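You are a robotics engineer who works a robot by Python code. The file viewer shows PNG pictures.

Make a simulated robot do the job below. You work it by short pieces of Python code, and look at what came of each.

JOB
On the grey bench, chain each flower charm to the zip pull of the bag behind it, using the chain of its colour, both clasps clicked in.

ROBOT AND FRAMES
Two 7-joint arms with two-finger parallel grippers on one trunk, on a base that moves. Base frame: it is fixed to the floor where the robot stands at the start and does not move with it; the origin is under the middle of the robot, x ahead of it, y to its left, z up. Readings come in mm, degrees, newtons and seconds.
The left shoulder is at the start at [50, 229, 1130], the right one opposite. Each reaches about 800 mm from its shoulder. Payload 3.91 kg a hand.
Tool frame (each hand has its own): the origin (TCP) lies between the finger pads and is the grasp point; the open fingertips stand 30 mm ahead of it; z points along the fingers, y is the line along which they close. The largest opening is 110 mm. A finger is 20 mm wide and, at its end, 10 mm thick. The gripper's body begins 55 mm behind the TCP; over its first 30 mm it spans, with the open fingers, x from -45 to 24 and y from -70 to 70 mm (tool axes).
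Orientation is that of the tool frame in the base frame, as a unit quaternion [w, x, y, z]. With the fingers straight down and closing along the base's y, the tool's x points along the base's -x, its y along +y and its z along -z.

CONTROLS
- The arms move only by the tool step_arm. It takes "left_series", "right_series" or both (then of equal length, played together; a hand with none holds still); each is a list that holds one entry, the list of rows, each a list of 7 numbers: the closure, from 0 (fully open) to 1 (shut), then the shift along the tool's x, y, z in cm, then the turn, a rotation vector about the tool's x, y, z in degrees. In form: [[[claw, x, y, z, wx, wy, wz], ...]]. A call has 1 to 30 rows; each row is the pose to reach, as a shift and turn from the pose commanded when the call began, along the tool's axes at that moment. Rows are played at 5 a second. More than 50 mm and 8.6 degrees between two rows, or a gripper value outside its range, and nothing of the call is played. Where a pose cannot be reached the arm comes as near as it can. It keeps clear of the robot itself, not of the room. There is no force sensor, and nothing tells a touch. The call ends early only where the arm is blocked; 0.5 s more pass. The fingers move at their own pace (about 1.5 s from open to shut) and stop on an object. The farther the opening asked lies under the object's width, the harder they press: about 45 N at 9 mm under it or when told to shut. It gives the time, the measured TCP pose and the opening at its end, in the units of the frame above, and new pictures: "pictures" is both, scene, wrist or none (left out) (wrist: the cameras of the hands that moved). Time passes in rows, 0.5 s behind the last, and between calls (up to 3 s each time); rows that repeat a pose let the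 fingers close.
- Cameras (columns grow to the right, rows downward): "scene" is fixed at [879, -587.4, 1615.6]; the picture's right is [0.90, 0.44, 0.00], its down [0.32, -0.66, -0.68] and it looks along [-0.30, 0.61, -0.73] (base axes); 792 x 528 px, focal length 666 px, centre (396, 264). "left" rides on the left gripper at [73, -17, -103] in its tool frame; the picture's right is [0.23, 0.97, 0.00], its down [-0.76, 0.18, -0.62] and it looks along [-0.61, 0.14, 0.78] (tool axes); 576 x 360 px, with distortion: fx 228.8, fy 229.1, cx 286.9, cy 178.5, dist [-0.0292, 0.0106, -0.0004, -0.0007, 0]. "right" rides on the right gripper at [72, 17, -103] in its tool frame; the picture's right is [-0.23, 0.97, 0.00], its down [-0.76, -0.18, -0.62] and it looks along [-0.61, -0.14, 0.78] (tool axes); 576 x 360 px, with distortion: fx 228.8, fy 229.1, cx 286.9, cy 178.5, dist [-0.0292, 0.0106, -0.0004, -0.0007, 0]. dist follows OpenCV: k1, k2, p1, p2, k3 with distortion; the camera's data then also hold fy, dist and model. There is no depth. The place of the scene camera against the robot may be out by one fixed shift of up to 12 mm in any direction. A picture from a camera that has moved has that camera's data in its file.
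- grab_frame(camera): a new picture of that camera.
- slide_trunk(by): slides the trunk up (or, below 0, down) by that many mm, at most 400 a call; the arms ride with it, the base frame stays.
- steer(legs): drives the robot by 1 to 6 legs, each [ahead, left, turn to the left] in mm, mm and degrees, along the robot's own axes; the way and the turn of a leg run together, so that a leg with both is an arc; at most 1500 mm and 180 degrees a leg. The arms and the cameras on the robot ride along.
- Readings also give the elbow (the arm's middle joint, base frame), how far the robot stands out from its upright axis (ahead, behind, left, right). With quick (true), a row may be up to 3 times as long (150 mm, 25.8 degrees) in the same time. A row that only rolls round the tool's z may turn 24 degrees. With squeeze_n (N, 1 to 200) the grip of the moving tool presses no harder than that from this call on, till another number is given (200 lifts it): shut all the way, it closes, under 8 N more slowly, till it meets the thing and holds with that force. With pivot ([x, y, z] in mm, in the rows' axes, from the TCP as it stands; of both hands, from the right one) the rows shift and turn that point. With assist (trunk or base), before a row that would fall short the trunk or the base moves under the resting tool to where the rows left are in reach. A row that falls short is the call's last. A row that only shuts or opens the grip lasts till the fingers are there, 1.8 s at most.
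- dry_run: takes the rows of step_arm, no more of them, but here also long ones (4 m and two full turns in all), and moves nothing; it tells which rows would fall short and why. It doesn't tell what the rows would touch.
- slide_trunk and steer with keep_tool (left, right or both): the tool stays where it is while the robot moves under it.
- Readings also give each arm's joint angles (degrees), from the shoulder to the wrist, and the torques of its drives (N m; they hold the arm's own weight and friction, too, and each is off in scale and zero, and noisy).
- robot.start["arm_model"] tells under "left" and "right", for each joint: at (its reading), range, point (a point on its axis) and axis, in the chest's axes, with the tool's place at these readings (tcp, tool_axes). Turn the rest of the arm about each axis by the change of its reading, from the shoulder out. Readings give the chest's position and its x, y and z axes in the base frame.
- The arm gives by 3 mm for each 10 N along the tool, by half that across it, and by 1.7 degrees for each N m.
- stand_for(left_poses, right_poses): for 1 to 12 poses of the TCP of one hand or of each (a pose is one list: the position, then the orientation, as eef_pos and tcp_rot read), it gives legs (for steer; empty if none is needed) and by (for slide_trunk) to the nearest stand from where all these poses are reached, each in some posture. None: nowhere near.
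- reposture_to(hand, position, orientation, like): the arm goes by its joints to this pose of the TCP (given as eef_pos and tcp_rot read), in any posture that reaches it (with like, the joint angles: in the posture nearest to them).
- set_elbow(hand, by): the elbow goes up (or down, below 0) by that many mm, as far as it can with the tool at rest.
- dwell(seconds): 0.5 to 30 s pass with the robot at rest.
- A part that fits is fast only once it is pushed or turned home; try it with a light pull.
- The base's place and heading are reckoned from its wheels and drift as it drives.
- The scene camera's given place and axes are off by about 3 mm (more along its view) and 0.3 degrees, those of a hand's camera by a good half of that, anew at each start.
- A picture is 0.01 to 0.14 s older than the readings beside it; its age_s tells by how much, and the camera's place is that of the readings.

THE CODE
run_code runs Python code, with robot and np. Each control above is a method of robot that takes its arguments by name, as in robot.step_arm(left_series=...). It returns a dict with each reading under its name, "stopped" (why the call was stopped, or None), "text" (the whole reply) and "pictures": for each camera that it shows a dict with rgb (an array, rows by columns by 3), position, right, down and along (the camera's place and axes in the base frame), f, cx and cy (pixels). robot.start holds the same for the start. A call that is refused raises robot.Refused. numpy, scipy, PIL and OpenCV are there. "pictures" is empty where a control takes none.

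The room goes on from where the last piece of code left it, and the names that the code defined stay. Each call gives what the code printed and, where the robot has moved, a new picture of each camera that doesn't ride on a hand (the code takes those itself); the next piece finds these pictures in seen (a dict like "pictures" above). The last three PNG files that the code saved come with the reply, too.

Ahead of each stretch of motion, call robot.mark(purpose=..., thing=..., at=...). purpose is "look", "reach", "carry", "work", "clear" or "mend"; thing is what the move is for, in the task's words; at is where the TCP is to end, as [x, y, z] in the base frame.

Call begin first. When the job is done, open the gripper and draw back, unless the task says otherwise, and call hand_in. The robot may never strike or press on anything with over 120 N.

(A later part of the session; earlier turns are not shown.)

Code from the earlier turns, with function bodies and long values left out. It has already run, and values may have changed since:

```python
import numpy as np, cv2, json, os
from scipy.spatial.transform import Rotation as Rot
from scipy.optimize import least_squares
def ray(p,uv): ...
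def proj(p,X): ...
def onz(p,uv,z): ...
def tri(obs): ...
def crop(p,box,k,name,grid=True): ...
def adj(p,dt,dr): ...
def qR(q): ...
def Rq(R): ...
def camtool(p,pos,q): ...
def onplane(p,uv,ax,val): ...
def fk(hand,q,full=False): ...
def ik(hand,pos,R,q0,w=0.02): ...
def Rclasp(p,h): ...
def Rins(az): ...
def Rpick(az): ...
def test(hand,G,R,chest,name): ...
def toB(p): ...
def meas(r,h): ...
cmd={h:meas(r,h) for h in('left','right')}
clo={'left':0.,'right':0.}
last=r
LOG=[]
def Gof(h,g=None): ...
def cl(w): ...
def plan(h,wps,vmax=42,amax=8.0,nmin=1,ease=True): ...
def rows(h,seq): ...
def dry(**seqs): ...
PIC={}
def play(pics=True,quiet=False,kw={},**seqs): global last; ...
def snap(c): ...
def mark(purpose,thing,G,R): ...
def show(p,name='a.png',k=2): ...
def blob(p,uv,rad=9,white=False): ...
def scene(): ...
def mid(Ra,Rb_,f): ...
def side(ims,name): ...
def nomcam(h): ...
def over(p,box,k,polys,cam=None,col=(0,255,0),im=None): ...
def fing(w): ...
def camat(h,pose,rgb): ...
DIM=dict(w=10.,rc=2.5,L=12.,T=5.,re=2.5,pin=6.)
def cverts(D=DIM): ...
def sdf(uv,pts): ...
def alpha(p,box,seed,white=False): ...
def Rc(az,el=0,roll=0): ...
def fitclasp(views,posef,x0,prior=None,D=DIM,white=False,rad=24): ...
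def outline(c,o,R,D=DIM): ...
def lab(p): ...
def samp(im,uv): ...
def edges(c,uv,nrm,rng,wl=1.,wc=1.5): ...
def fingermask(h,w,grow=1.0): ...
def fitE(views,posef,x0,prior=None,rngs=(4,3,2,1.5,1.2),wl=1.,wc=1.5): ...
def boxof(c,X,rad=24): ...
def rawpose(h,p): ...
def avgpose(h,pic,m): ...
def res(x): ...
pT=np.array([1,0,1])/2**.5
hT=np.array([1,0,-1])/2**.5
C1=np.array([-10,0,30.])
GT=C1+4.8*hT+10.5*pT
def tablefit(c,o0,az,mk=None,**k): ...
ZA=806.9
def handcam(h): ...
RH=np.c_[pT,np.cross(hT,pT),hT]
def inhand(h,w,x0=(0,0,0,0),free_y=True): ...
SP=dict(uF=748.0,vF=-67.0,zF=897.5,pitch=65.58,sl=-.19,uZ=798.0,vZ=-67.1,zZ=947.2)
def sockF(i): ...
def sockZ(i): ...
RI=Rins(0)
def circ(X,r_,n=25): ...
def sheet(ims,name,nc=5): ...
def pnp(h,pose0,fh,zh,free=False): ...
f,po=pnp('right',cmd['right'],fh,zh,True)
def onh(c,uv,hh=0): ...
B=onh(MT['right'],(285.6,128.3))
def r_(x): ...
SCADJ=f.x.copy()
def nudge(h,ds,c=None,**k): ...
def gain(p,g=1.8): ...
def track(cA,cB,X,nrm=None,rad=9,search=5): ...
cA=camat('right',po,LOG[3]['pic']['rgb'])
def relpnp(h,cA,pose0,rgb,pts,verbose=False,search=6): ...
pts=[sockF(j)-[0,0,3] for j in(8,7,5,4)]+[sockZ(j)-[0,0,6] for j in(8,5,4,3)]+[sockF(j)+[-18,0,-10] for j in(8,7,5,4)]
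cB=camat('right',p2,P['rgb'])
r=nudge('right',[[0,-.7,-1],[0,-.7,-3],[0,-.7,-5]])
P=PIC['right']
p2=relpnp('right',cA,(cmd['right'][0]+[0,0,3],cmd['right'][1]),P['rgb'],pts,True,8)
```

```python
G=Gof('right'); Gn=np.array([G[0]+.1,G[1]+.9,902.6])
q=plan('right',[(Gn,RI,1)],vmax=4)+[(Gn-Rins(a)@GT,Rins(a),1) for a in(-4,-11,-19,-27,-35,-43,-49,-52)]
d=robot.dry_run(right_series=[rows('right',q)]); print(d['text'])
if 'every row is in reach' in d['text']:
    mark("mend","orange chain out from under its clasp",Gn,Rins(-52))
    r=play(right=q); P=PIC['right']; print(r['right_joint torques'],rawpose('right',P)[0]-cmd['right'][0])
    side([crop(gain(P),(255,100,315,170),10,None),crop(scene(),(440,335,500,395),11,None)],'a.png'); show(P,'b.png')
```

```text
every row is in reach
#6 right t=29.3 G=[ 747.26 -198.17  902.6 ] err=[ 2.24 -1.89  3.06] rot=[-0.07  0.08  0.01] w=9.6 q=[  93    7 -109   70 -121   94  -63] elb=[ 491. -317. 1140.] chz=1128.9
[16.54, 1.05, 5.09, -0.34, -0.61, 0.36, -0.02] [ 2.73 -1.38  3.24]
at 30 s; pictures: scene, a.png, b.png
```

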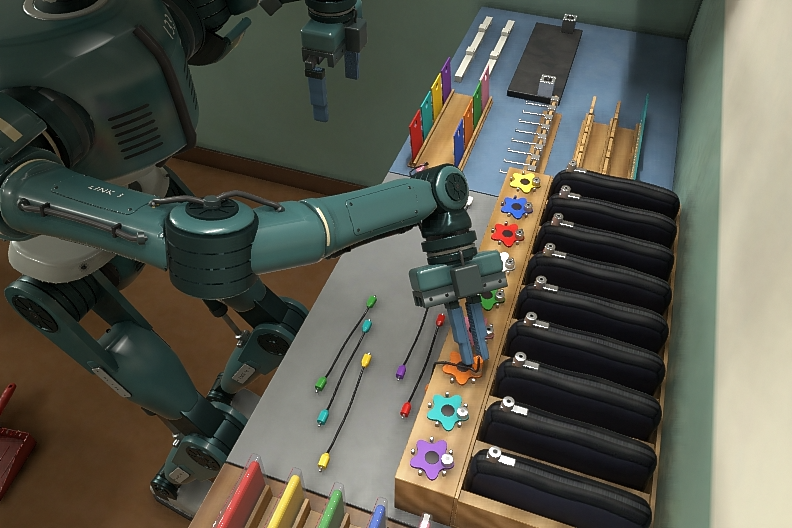

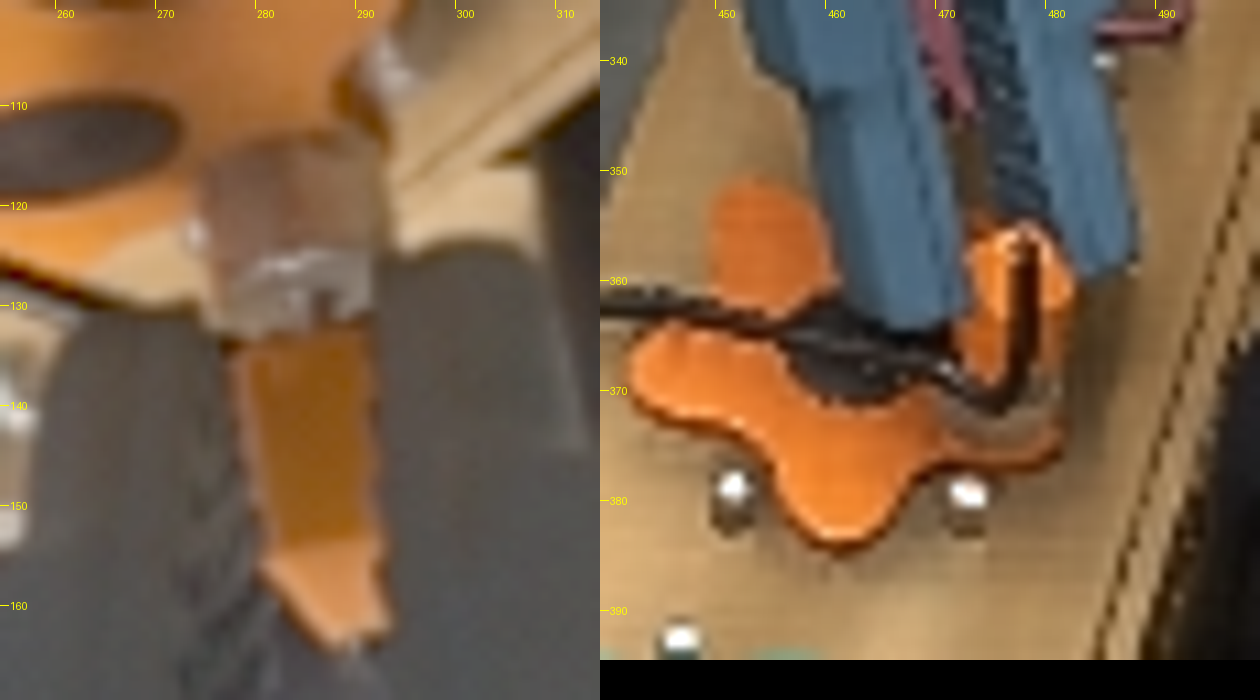

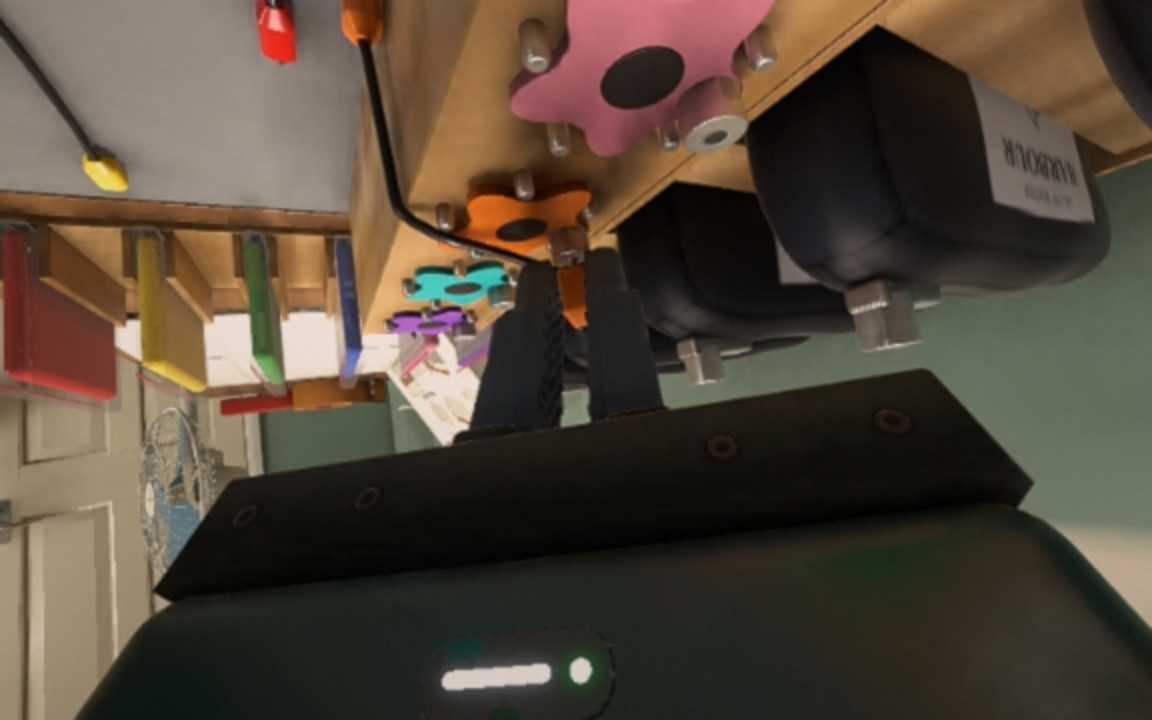

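```python
def jac(h,q):
    J=[];T0,A0=fk(h,q); g0=T0+A0@GT
    for j in range(7):
        qq=np.array(q,float);qq[j]+=.1;T,A=fk(h,qq);J.append((T+A@GT-g0)/1000/np.radians(.1))
    return np.array(J)
def force(a,b):
    A,Bq=LOG[a],LOG[b]; J=jac(Bq['h'],Bq['q']); d=np.array(Bq['tq'])-A['tq']; W=1/np.array([.5,.4,.3,.3,.08,.08,.06])
    F=np.linalg.lstsq(-J*W[:,None],d*W,rcond=None)[0]; return F,d+J@F
print(force(3,4),force(3,5),force(1,2),sep='\n')
```

```text
(array([0.29, 0.2 , 2.2 ]), array([-0.41, -0.55,  0.  ,  0.1 , -0.05,  0.06,  0.09]))
(array([-1.32,  0.57,  7.06]), array([-0.1 , -1.13,  0.04, -0.2 , -0.  ,  0.09,  0.13]))
(array([-0.2 , -1.08,  0.84]), array([-0.11,  0.01,  0.11, -0.44,  0.12, -0.01, -0.11]))
at 30 s; pictures: none, as the robot has not moved
```

```python
mark("work","press the orange clasp into the flower's socket",sockF(6),Rins(-52))
r=nudge('right',[[0,.4,-3],[0,.4,-7],[0,.4,-11],[0,.4,-14],[0,.4,-16]]); print(force(6,7))
P=PIC['right']; print(rawpose('right',P)[0]-cmd['right'][0])
side([crop(gain(P),(255,100,315,170),10,None),crop(scene(),(440,335,500,395),11,None)],'a.png')
```

```text
#7 right t=31.5 G=[ 747.26 -197.77  886.6 ] err=[ 2.29 -0.99 11.76] rot=[-0.79 -0.86 -0.22] w=9.6 q=[  93    7 -110   69 -122   93  -62] elb=[ 493. -311. 1138.] chz=1131.3
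(array([-3.64, -0.53, 18.54]), array([-0.64, -0.31, -0.09,  0.17, -0.06,  0.03,  0.08]))
[ 2.08  0.13 12.74]
at 32 s; pictures: scene, a.png
```

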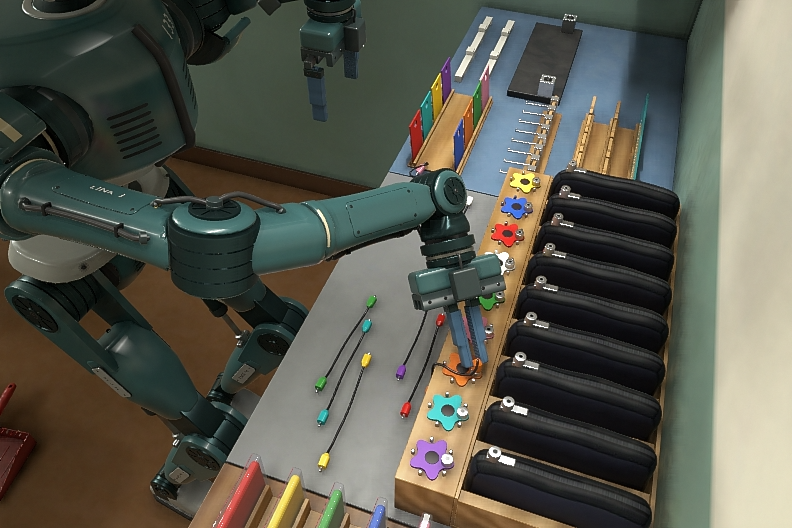

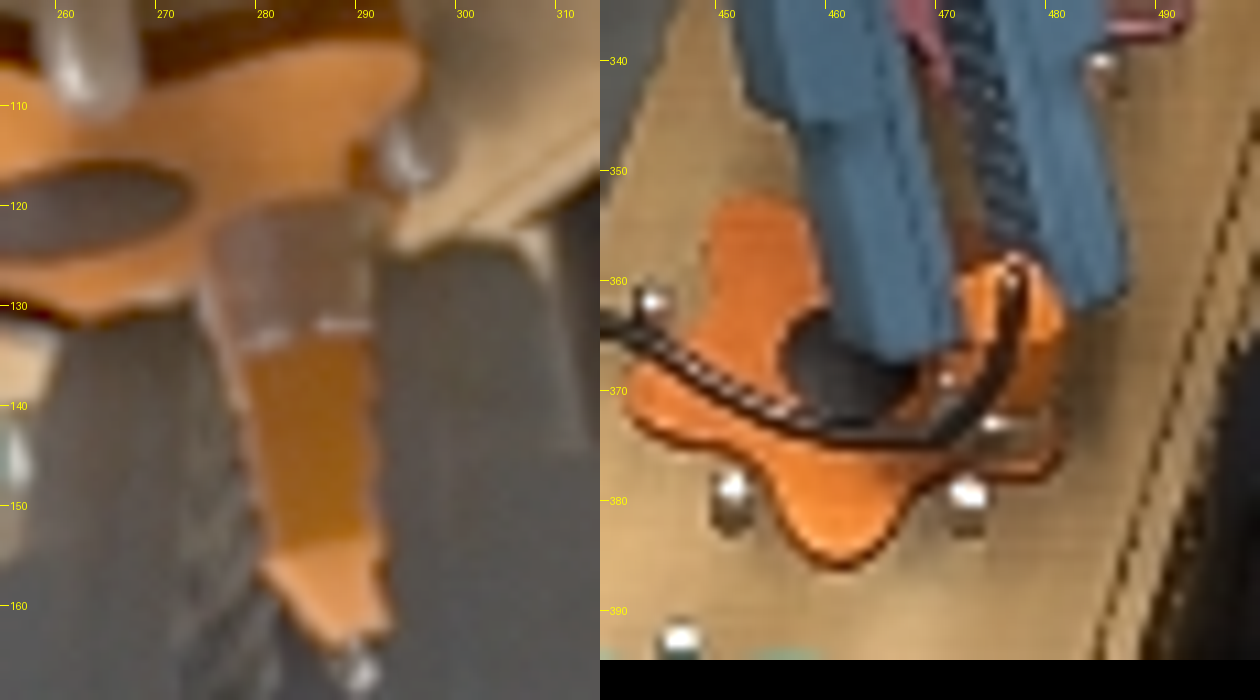

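```python
Ppress=P
mark("work","light pull on the orange clasp in the flower",sockF(6)+[0,0,2],Rins(-52))
r=nudge('right',[[0,0,6],[0,0,11],[0,0,13]]); print(force(6,8))
P=PIC['right']; print(rawpose('right',P)[0]-cmd['right'][0])
side([crop(gain(P),(240,85,315,170),8,None),crop(scene(),(415,335,500,400),9,None)],'a.png'); 
side([crop(gain(P,1.3),(120,0,260,140),6,None)],'b.png')
```

```text
#8 right t=32.5 G=[ 747.26 -197.77  899.6 ] err=[ 2.56 -2.13  1.76] rot=[ 0.06 -0.12  0.1 ] w=9.6 q=[  93    7 -109   69 -121   93  -63] elb=[ 493. -313. 1138.] chz=1129.9
(array([0.26, 0.37, 0.29]), array([ 0.03,  0.1 ,  0.18, -0.19,  0.02, -0.01, -0.03]))
[ 3.38 -1.86  3.57]
at 33 s; pictures: scene, a.png, b.png
```

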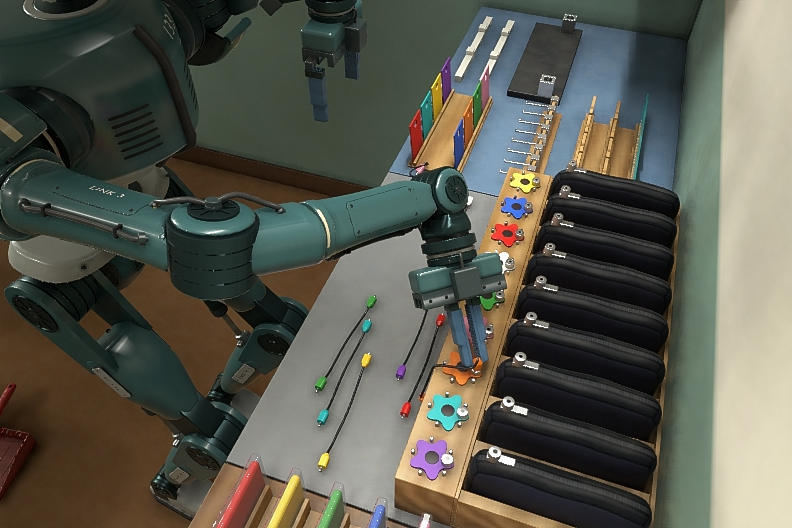

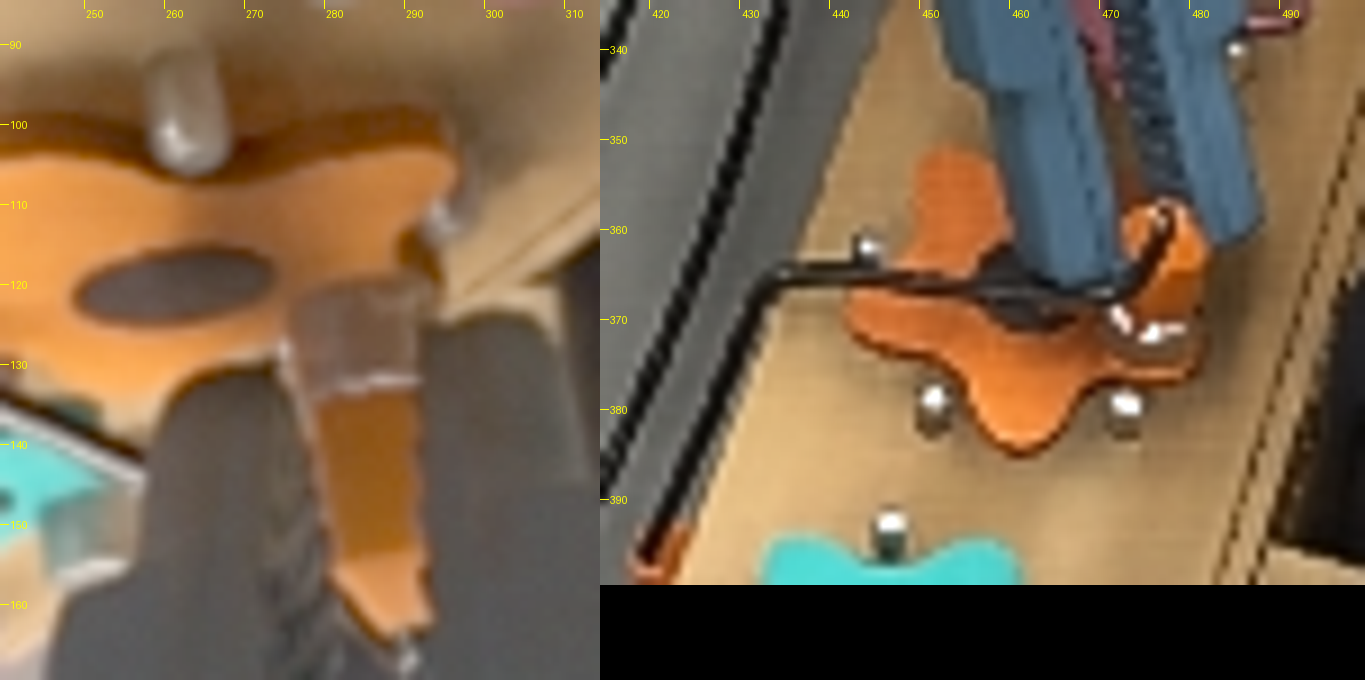

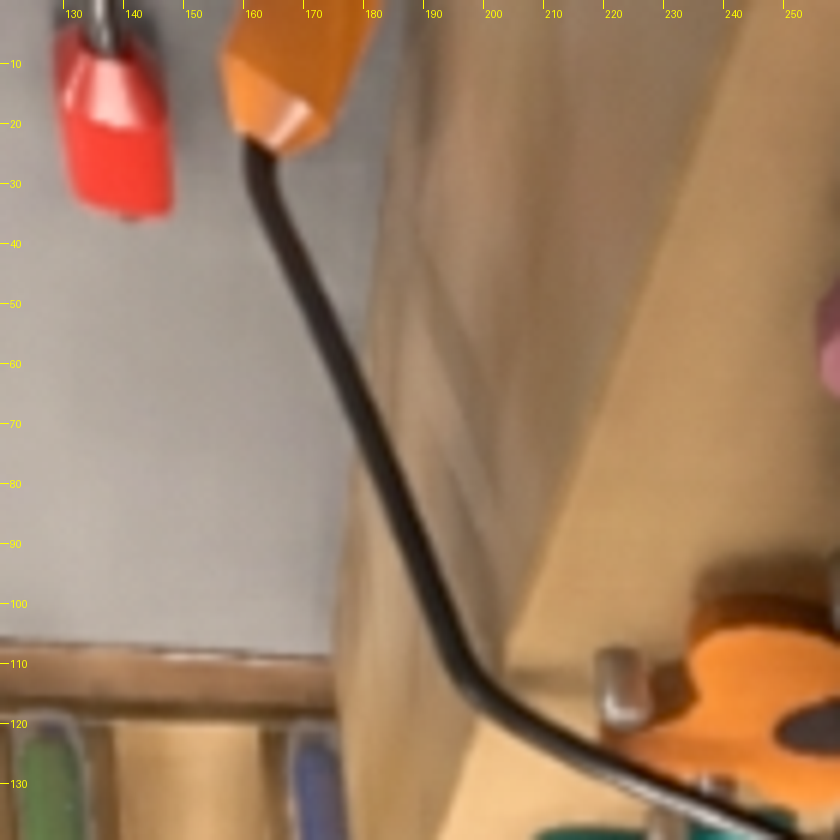

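```python
G=Gof('right'); R=cmd['right'][1]; zt=R[:,2]
q0=[(G+[0,0,-2.5]-R@GT,R,1),(G+[0,0,-2.5]-R@GT,R,cl(21))]
mark("clear","orange clasp in the flower",G-zt*30,R)
r=play(right=q0,pics=False)
Rl=Rins(-10)
q=plan('right',[(G-zt*14+[0,0,6],R,cl(21)),([700,-175,930],Rins(-38),cl(24)),([650,-200,868],Rl,cl(28))],vmax=30)
mark("reach","second clasp of the orange chain",[685,-205,812],Rl)
r=play(right=q); P=PIC['right']; print(rawpose('right',P)[0]-cmd['right'][0]); show(P,'b.png')
Sc=scene(); side([crop(gain(P,1.3),(235,0,335,110),7,None),crop(Sc,(400,335,500,425),8,None)],'a.png')
```

```text
#9 right t=34.3 G=[ 747.26 -197.77  897.1 ] err=[ 3.44 -0.62  1.66] rot=[ 0.15 -0.05 -0.01] w=21.6 q=[  93    7 -109   69 -121   93  -63] elb=[ 489. -314. 1142.] chz=1130.0
#10 right t=36.5 G=[ 650. -200.  868.] err=[ 1.82 -1.03  1.76] rot=[-0.15 -0.16 -0.04] w=27.6 q=[  97   32 -118  117 -142   77  -69] elb=[ 454. -443. 1156.] chz=1130.0
[ 0.53 -1.1   1.38]
at 37 s; pictures: scene, b.png, a.png
```

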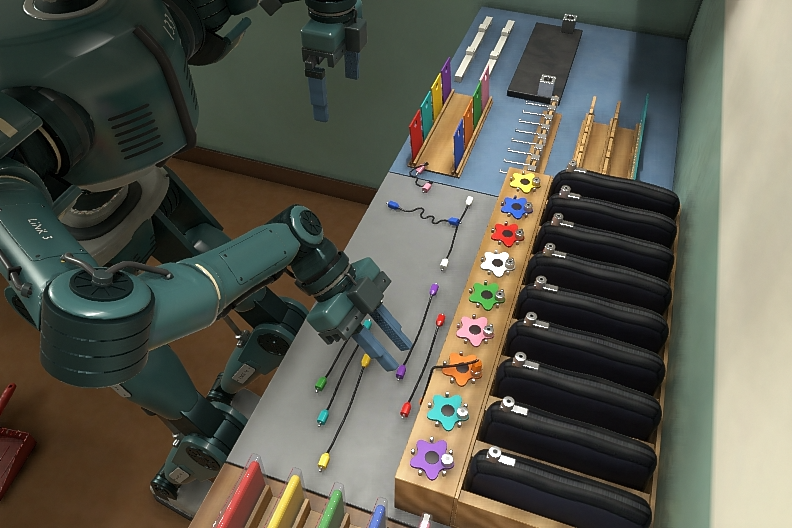

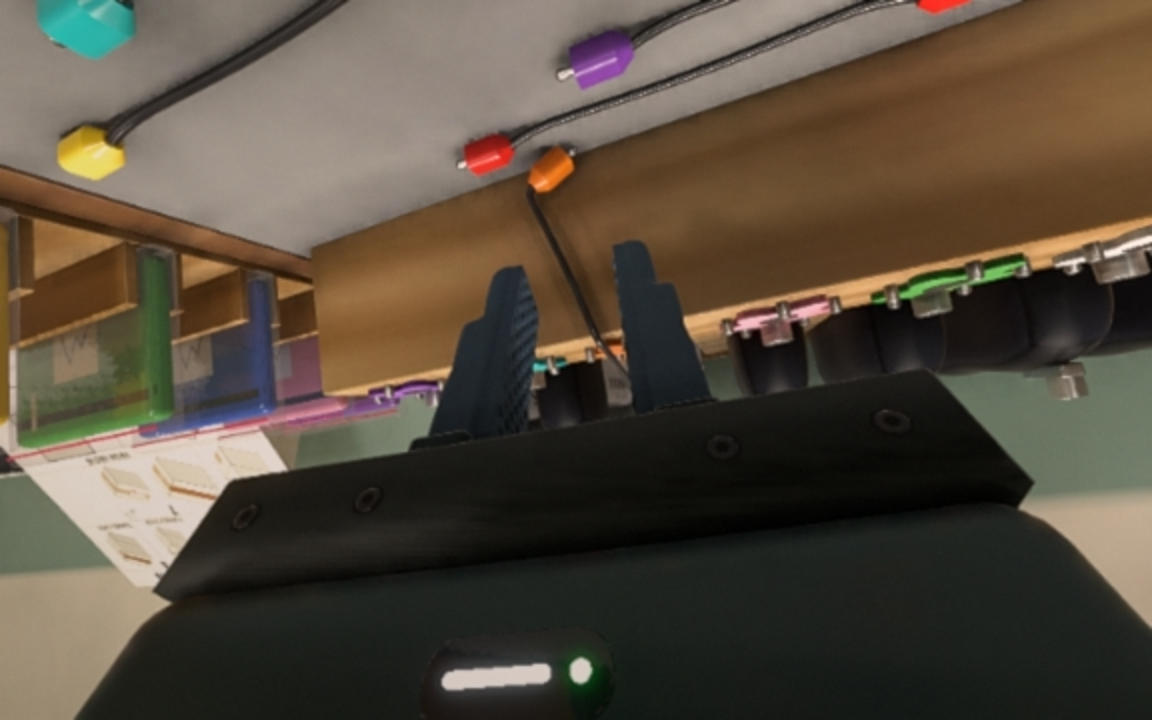

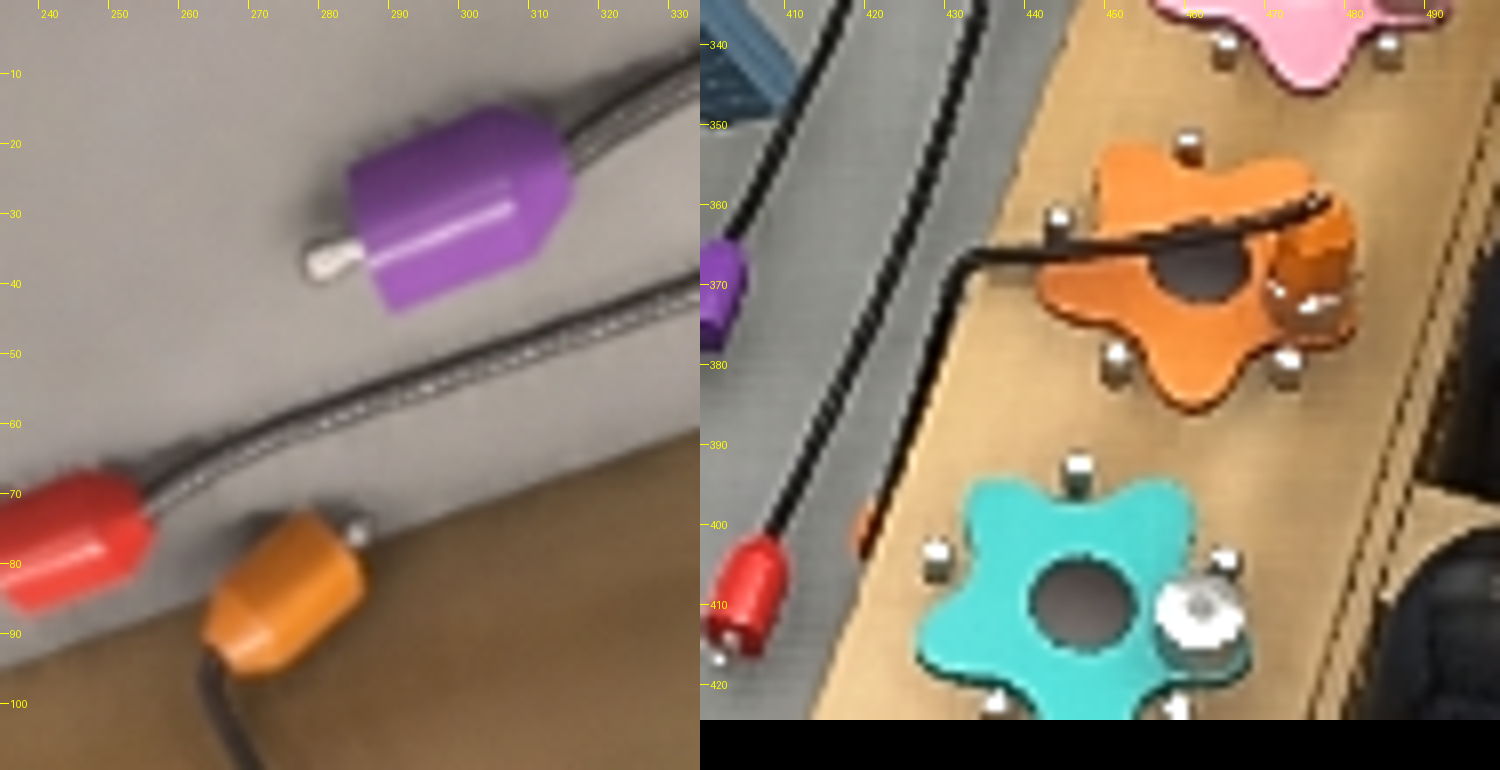

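```python
side([crop(P,(10,0,80,40),8,None),crop(P,(20,50,80,100),8,None)],'a.png')
c5=camat('right',avgpose('right',P,LOG[-1]['meas']),P['rgb'])
Q=[onz(c5,uv,ZA-5) for uv in((157,123),(235,96.5),(335,61.5),(450,23))]; print(np.array(Q))
print(onz(c5,(284.7,76.2),ZA-3),onz(c5,(284.7,76.2),ZA+1))
ims=[]
def pf(x): return np.array(x[:3]),Rc(x[3],x[4],x[5]),DIM
for el in(-20,):
    o=onz(c5,(282,79),ZA)
    xx,f=fitE([(c5,None)],pf,[o[0],o[1],o[2],60,el,0],prior=lambda x:np.array([(x[2]-ZA)/.7,x[5]/30]),rngs=(5,4,3,2,1.5,1.2)); print(xx,f.cost,np.sqrt(np.diag(np.linalg.inv(f.jac.T@f.jac))))
    o,R,_=pf(xx); ims+=[over(c5,boxof(c5,o-7*R[:,0]),10,outline(c5,o,R)),over(Sc,boxof(Sc,o-7*R[:,0],16),15,outline(Sc,o,R))]
side(ims,'b.png')
```

```text
[[ 695.73 -359.73  801.9 ]
 [ 698.17 -260.3   801.9 ]
 [ 697.84 -161.71  801.9 ]
 [ 698.94  -75.63  801.9 ]]
[ 690.54 -205.37  803.9 ] [ 684.05 -203.7   807.9 ]
[ 684.85 -206.92  809.05   66.5   -34.33   -5.03] 7.463532261776024 [1.11 0.44 0.66 4.54 1.57 3.59]
at 37 s; pictures: a.png, b.png
```

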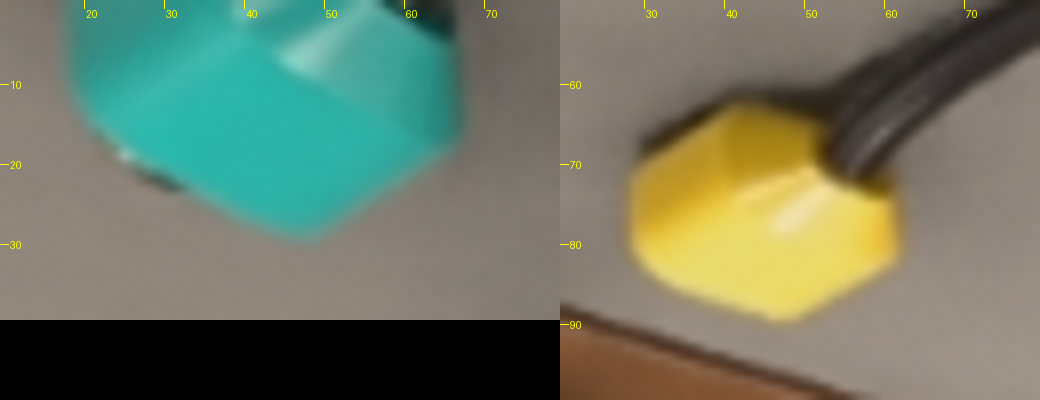

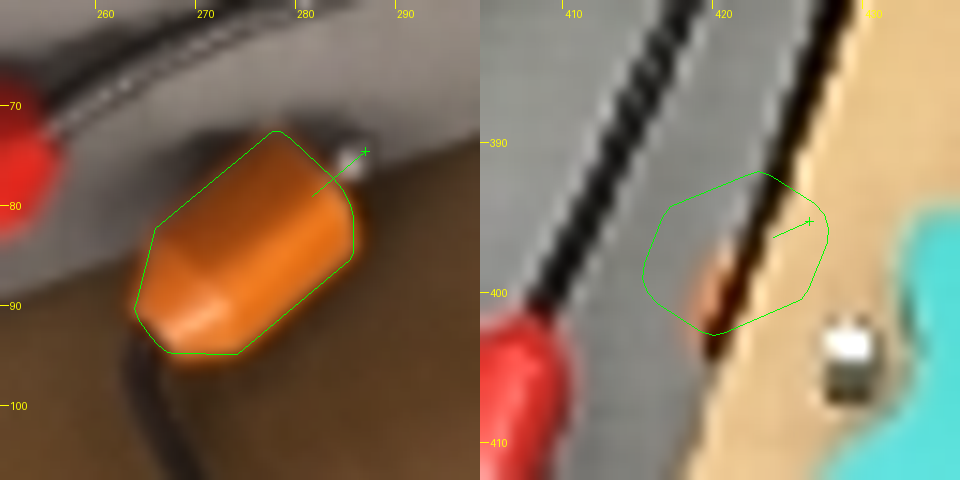

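```python
def darkx(p,v,u0,rad=5):
    row=p['rgb'][v-1:v+2,int(u0)-rad:int(u0)+rad+1].astype(float).mean((0,2)); bg=np.linspace(row[0],row[-1],len(row)); w=np.clip(bg-row,0,None); w=np.clip(w-.4*w.max(),0,None)
    return int(u0)-rad+(w*np.arange(len(row))).sum()/w.sum()
a=np.array([darkx(Sc,372,430.3,4),372]);b=np.array([darkx(Sc,394,423,4),394]); print(a,b)
o1,d1=ray(Sc,a);_,d2=ray(Sc,b); n_=np.cross(d1,d2)
for v in(105,120,135,150,165):
    u=darkx(P,v,265+(v-97)*.47,7); o,d=ray(c5,(u,v)); print(v,round(u,1),o+d*((o1-o)@n_)/(d@n_))
print('scene ledge edge',onz(Sc,(424,392),883),'hand',[onplane(c5,uv,0,698) for uv in((200,189),(400,145))])
print(onz(c5,(157,123),ZA-5),onplane(c5,(162,197),0,697))
```

```text
[430.82 372.  ] [423.63 394.  ]
105 268.4 [ 686.15 -222.9   827.07]
120 275.8 [ 687.92 -219.02  841.33]
135 283.2 [ 689.65 -215.22  855.36]
150 290.3 [ 691.36 -211.7   869.13]
165 297.5 [ 693.05 -208.17  882.73]
scene ledge edge [ 693.94 -245.77  883.  ] hand [array([ 698.  , -313.83,  884.3 ]), array([ 698.  , -127.54,  883.78])]
[ 695.73 -359.73  801.9 ] [ 697.   -363.69  884.21]
at 37 s; pictures: none, as the robot has not moved
```

```python
OFF=np.array([2.5,-.9,1.3])
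for k,j in(('uF',0),('vF',1),('zF',2),('uZ',0),('vZ',1),('zZ',2)): SP[k]+=OFF[j]
SCADJ[:3]+=OFF; cA['position']=cA['position']+OFF
cmd['right']=avgpose('right',P,LOG[-1]['meas'])
cmd['left']=avgpose('left',snap('left'),meas(last,'left'))
def stretch(q,n): return q+[q[-1]]*(n-len(q))
Gp=np.array([691.3,-215.3,846.]); RI=Rins(0)
qr=plan('right',[(Gp+[-14,1,7],RI,cl(20)),(Gp,RI,cl(18))],vmax=14)
ql=plan('left',[([540,20,1000],mid(cmd['left'][1],Rins(-35),.6),cl(60)),([615,-80,950],Rins(-35),cl(30))],vmax=36)
n=max(len(qr),len(ql)); print(len(qr),len(ql))
d=robot.dry_run(right_series=[rows('right',stretch(qr,n))],left_series=[rows('left',stretch(ql,n))]); print(d['text'])
if 'every row is in reach' in d['text']:
    mark("mend","orange chain above its second clasp",Gp,RI)
    r=play(right=qr,left=ql); show(PIC['left'],'b.png'); crop(gain(PIC['right'],1.3),(235,80,335,190),7,'a.png')
```

```text
5 10
every row is in reach
#11 right t=39.2 G=[ 691.3 -215.3  846. ] err=[ 1.28 -0.13 -1.14] rot=[ 0.08 -0.02  0.23] w=18.0 q=[  96   36 -122  110 -148   59  -80] elb=[ 443. -464. 1149.] chz=1133.2
#12 left t=39.2 G=[615. -80. 950.] err=[-0.52  0.32 -0.84] rot=[ 0.05  0.11 -0.2 ] w=30.2 q=[  83   32  -87  120 -134   66 -120] elb=[ 455.  309. 1101.] chz=1133.2
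at 39 s; pictures: scene, b.png, a.png
```

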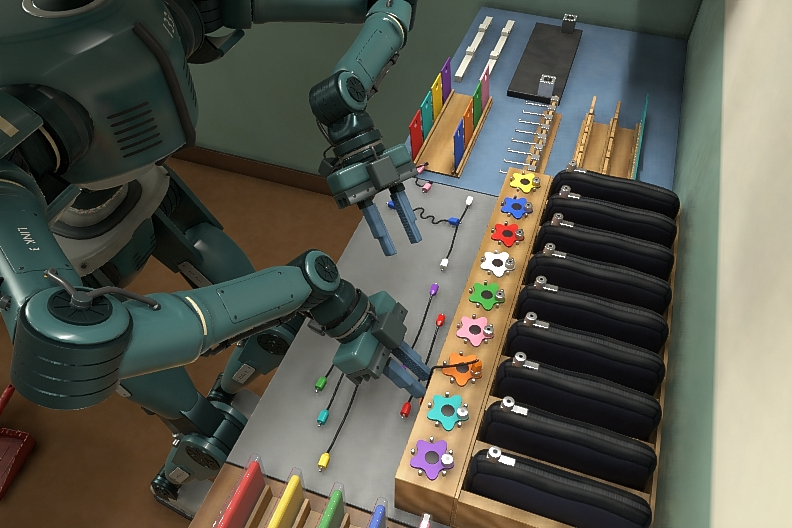

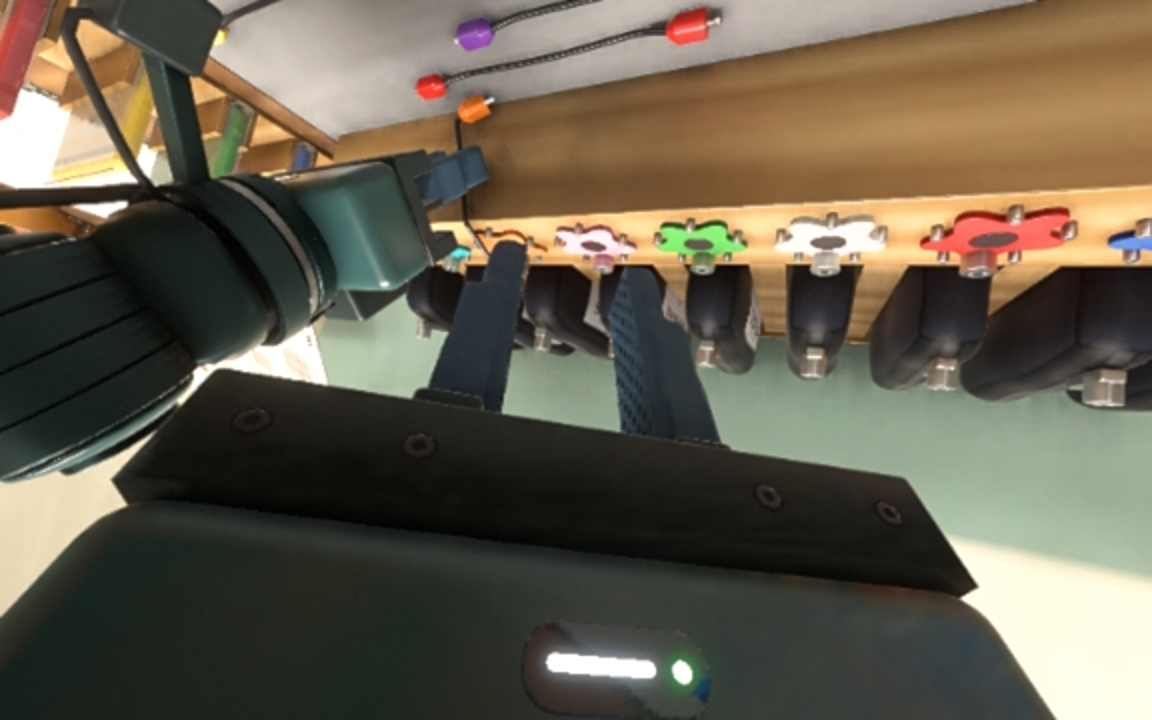

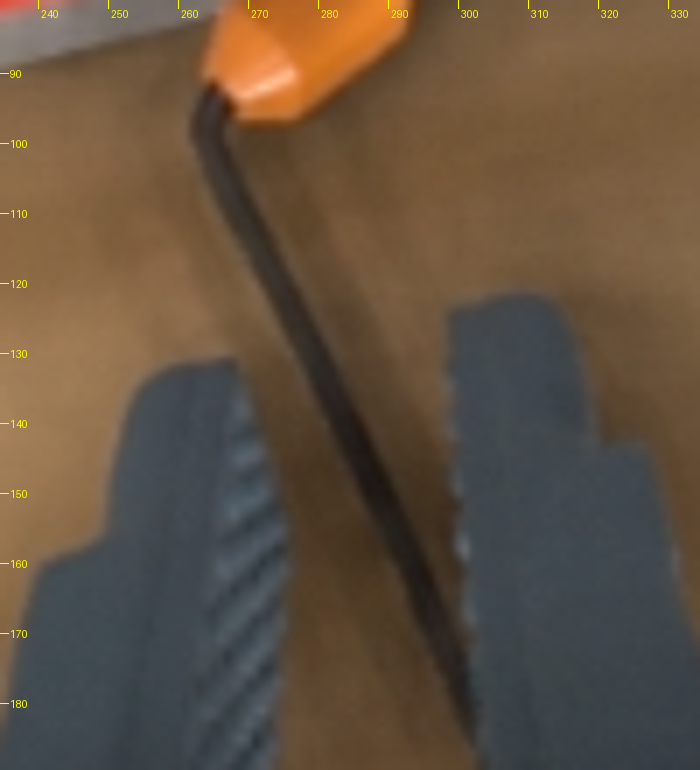

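```python
def est(h): 
    L=[l for l in LOG if l['h']==h][-1]; return avgpose(h,L['pic'],L['meas'])
cL=camat('left',est('left'),PIC['left']['rgb']); pR=est('right'); cR=camat('right',pR,PIC['right']['rgb'])
over(gain(cL,1.4),(205,35,265,125),10,[X@pR[1].T+pR[0] for X in fing(19)]).save('a.png')
a=(darkx(cL,66,229.5,4),66);b=(darkx(cL,102,232.5,4),102);print(a,b)
o1,d1=ray(cL,a);_,d2=ray(cL,b); n_=np.cross(d1,d2)
for v in(110,135,160):
    u=darkx(cR,v,267.5+(v-110)*.49,6); o,d=ray(cR,(u,v)); X=o+d*((o1-o)@n_)/(d@n_); print(v,X,'in hand',RH.T@(pR[1].T@(X-pR[0])-C1))
print(pR[0]+pR[1]@C1)
```

```text
(np.float64(228.71353630940135), 66) (np.float64(231.71365277321956), 102)
110 [ 688.93 -223.12  826.22] in hand [29.51  8.07  8.52]
135 [ 690.5  -218.01  844.36] in hand [11.39  2.91  6.92]
160 [ 692.01 -213.    862.12] in hand [-6.36 -2.15  5.37]
[ 697.39 -215.1   855.77]
at 39 s; pictures: a.png
```

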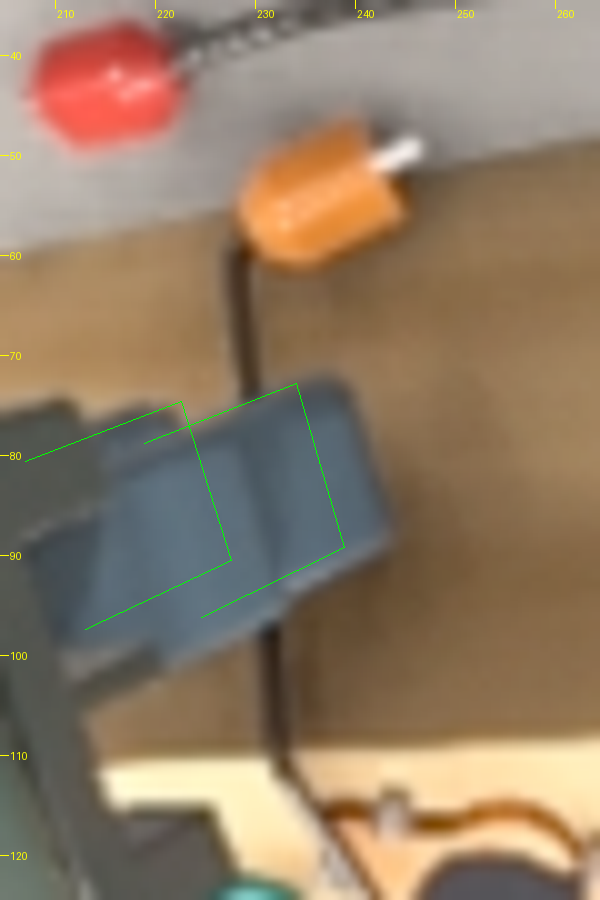

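```python
def Rzx(z,x):
    z=np.array(z,float);z/=np.linalg.norm(z);x=np.array(x,float);x-=z*(x@z);x/=np.linalg.norm(x);return np.c_[x,np.cross(z,x),z]
r=nudge('right',[[0,0,0]],c=1.0,pics=False)
Rh=Rzx([.12,.5,-.86],[-1,0,0]); Gh=np.array([683,-213,948.])
qr=plan('right',[([688,-214,885],RI,1),([685,-213,925],mid(RI,Rh,.5),1),(Gh,Rh,1)],vmax=20,amax=7)
RL=Rins(-32); hL=RL@hT
ql=plan('left',[([635,-150,925],RL,cl(28)),(np.array([683,-215,900])+32*hL,RL,cl(26))],vmax=20)
ql=[(cmd['left'][0],cmd['left'][1],clo['left'])]*4+ql
n=max(len(qr),len(ql)); print(len(qr),len(ql))
d=robot.dry_run(right_series=[rows('right',stretch(qr,n))],left_series=[rows('left',stretch(ql,n))]); print(d['text'])
if 'every row is in reach' in d['text']:
    mark("mend","lift the orange chain so its second clasp dangles",Gh,Rh)
    r=play(right=qr,left=ql); show(PIC['left'],'b.png'); show(PIC['right'],'a.png')
```

```text
#13 right t=39.9 G=[ 691.3 -215.3  846. ] err=[ 1.37 -0.24 -1.14] rot=[ 0.08 -0.02  0.23] w=0.0 q=[  96   36 -122  110 -148   59  -80] elb=[ 443. -464. 1149.] chz=1133.2
11 12
every row is in reach
#14 right t=43.3 G=[ 683. -213.  948.] err=[ 1.35  0.19 -0.09] rot=[0.27 0.26 0.06] w=0.0 q=[  99   44 -103   85  -61   61 -146] elb=[ 416. -498. 1166.] chz=1133.2
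#15 left t=43.3 G=[ 655.86 -198.04  900.  ] err=[ 0.05 -0.74 -1.24] rot=[-0.13  0.    0.19] w=26.3 q=[  78    8  -91   94 -141   65 -115] elb=[ 486.  185. 1069.] chz=1133.2
at 44 s; pictures: scene, b.png, a.png
```

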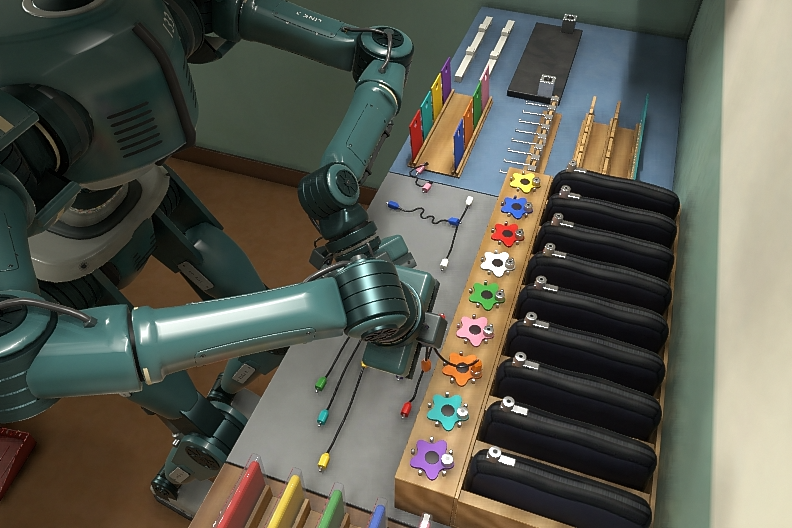

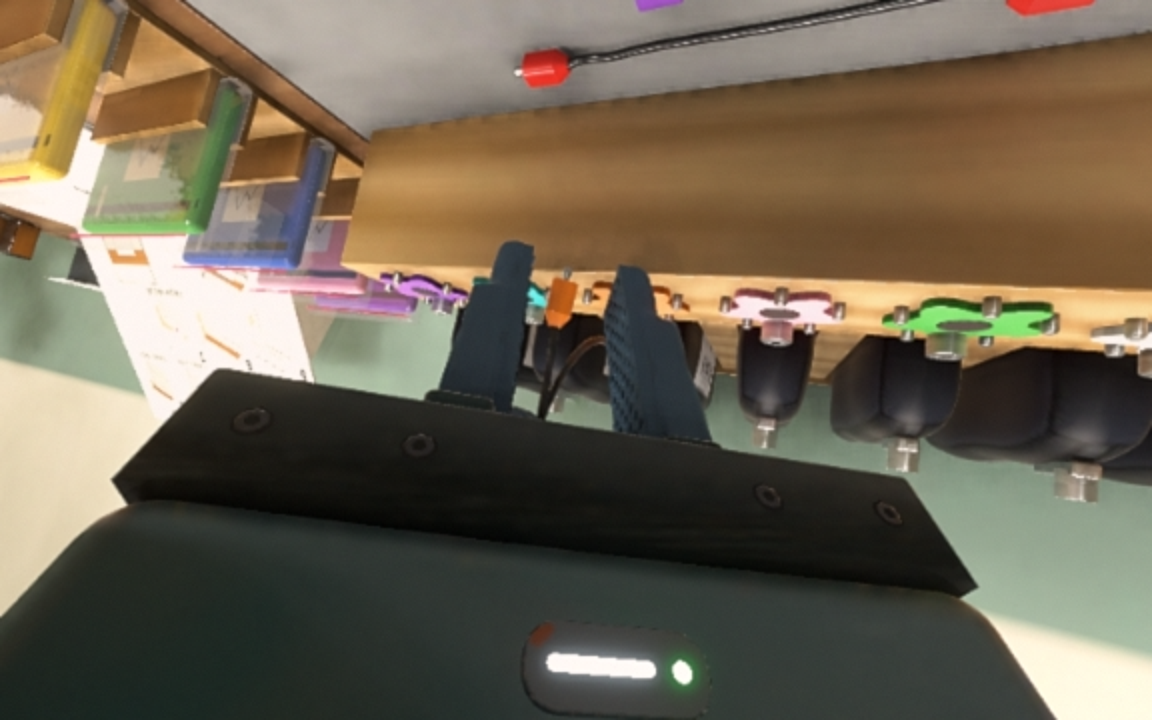

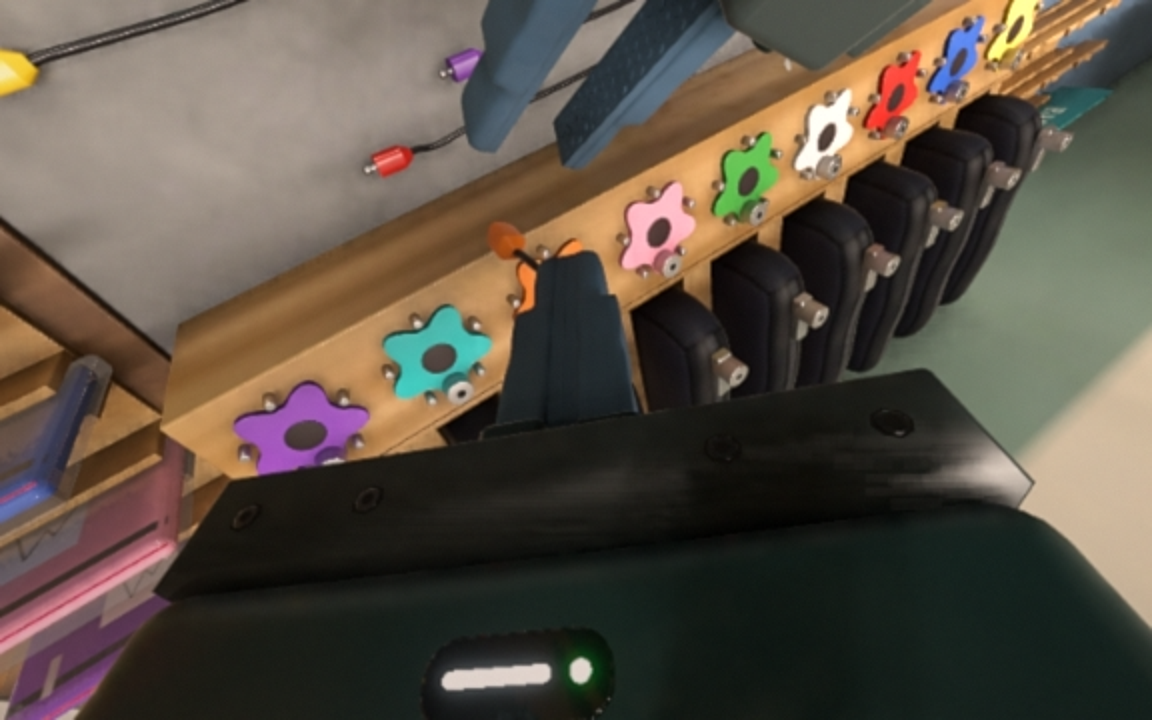

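```python
def cams():
    return {h:camat(h,est(h),PIC[h]['rgb']) for h in('left','right')}
def Rp(p,roll):
    "clasp frame with pin direction p; roll 0: h toward -u"
    p=np.array(p,float);p/=np.linalg.norm(p); h=np.array([-np.cos(np.radians(roll)),-np.sin(np.radians(roll)),0]); h-=p*(h@p);h/=np.linalg.norm(h); return np.c_[p,np.cross(h,p),h]
def shift(c,d): return dict(c,cx=c['cx']+d[0],cy=c['cy']+d[1])
def hangfit(views,o0,rolls=(0,30,60),tilt=4):
    "views: (cam,mask,seed pixel); each view is first centred on its own, then all are fitted together"
    best=None
    for ro in rolls:
        pf=lambda x:(np.array(x[:3]),Rp([np.tan(np.radians(x[3])),np.tan(np.radians(x[4])),-1],x[5]),DIM)
        xx,f=fitE(views,pf,list(o0)+[0,0,ro],prior=lambda x:np.array([x[3]/tilt,x[4]/tilt,(x[5]-ro)/25]),rngs=(3,2,1.5,1.2))
        if best is None or f.cost<best[1].cost: best=(xx,f)
    return best[0],best[1],pf(best[0])
C=cams(); Sc=scene(); C['scene']=Sc
bl={'left':(281,151),'right':(253,120),'scene':(426,365.5)}
X,e=tri([(C[k],bl[k]) for k in bl]); print(X,e)
xx,f,(o,R,_)=hangfit([(C['left'],None),(C['right'],None)],X-[0,0,8]); print(xx,f.cost)
pL=est('left'); FL=[X_@pL[1].T+pL[0] for X_ in fing(26.3+1.4)]
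side([over(gain(C['left'],1.3),boxof(C['left'],X),9,outline(C['left'],o,R)),over(gain(C['right'],1.3),(222,50,300,140),6,outline(C['right'],o,R)+FL),over(Sc,boxof(Sc,X,14),14,outline(Sc,o,R))],'a.png')
```

```text
[ 689.28 -217.59  900.09] [0.9, 0.7, 0.7]
[ 688.69 -217.2   892.69   -0.58    3.85  -21.03] 13.934810691448714
at 44 s; pictures: a.png
```

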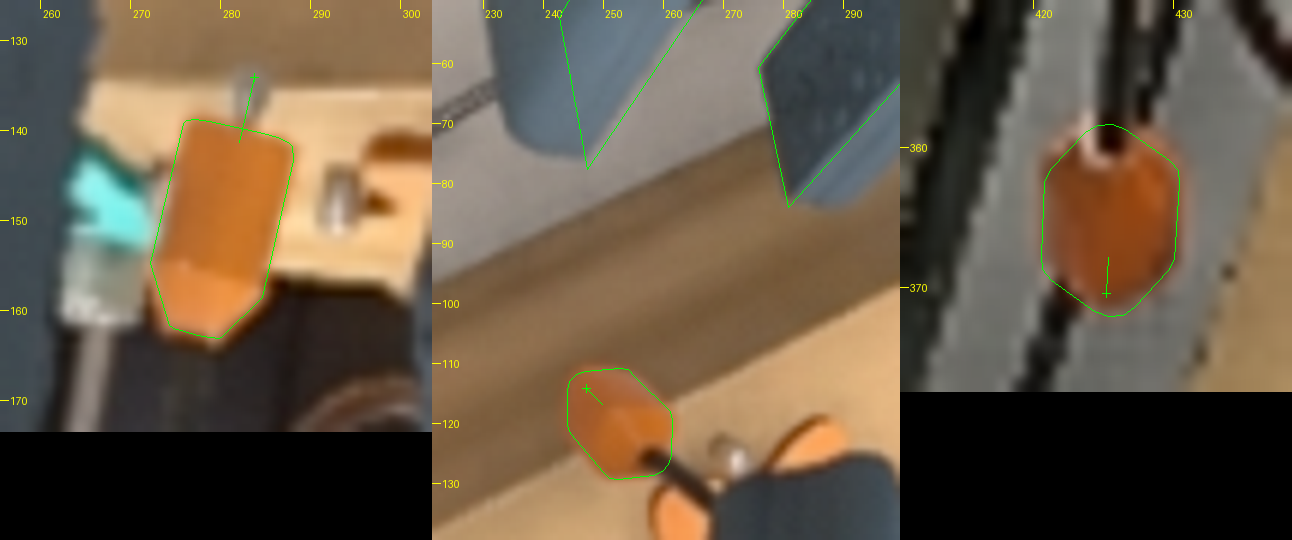

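```python
cmd['left']=(pL[0],cmd['left'][1]); cmd['right']=(est('right')[0],cmd['right'][1])
RL=Rins(-30); hL=RL@hT; Gt=np.array([688.9,-217.7,892.7])
ql=plan('left',[(Gt+10*hL,RL,cl(23)),(Gt,RL,cl(20))],vmax=14)
ql+=[(ql[-1][0],RL,cl(20)),(ql[-1][0],RL,1.)]
mark("reach","dangling second clasp of the orange chain",Gt,RL)
r=play(left=ql); PIC['right']=snap('right'); C=cams(); pL=est('left')
print('G left',pL[0]+pL[1]@GT)
xx,cost,im=inhand('left',10); print(xx,cost)
o=pL[0]+pL[1]@(GT+xx[0]*pT);R=pL[1]@RH; FL=[X_@pL[1].T+pL[0] for X_ in fing(11)]
side([im,over(gain(C['right'],1.3),boxof(C['right'],o+[0,0,8],30),12,outline(C['right'],o,R)+FL)],'a.png')
```

```text
#16 left t=45.7 G=[ 688.9 -217.7  892.7] err=[0.35 1.72 0.76] rot=[-0.13  0.14 -0.18] w=9.6 q=[  78    2  -91   83 -140   61 -118] elb=[ 489.  155. 1073.] chz=1133.2
G left [ 688.61 -216.11  893.76]
[-0.49 -0.32 -5.4  -0.32] 8.40443397912853
at 46 s; pictures: scene, a.png
```

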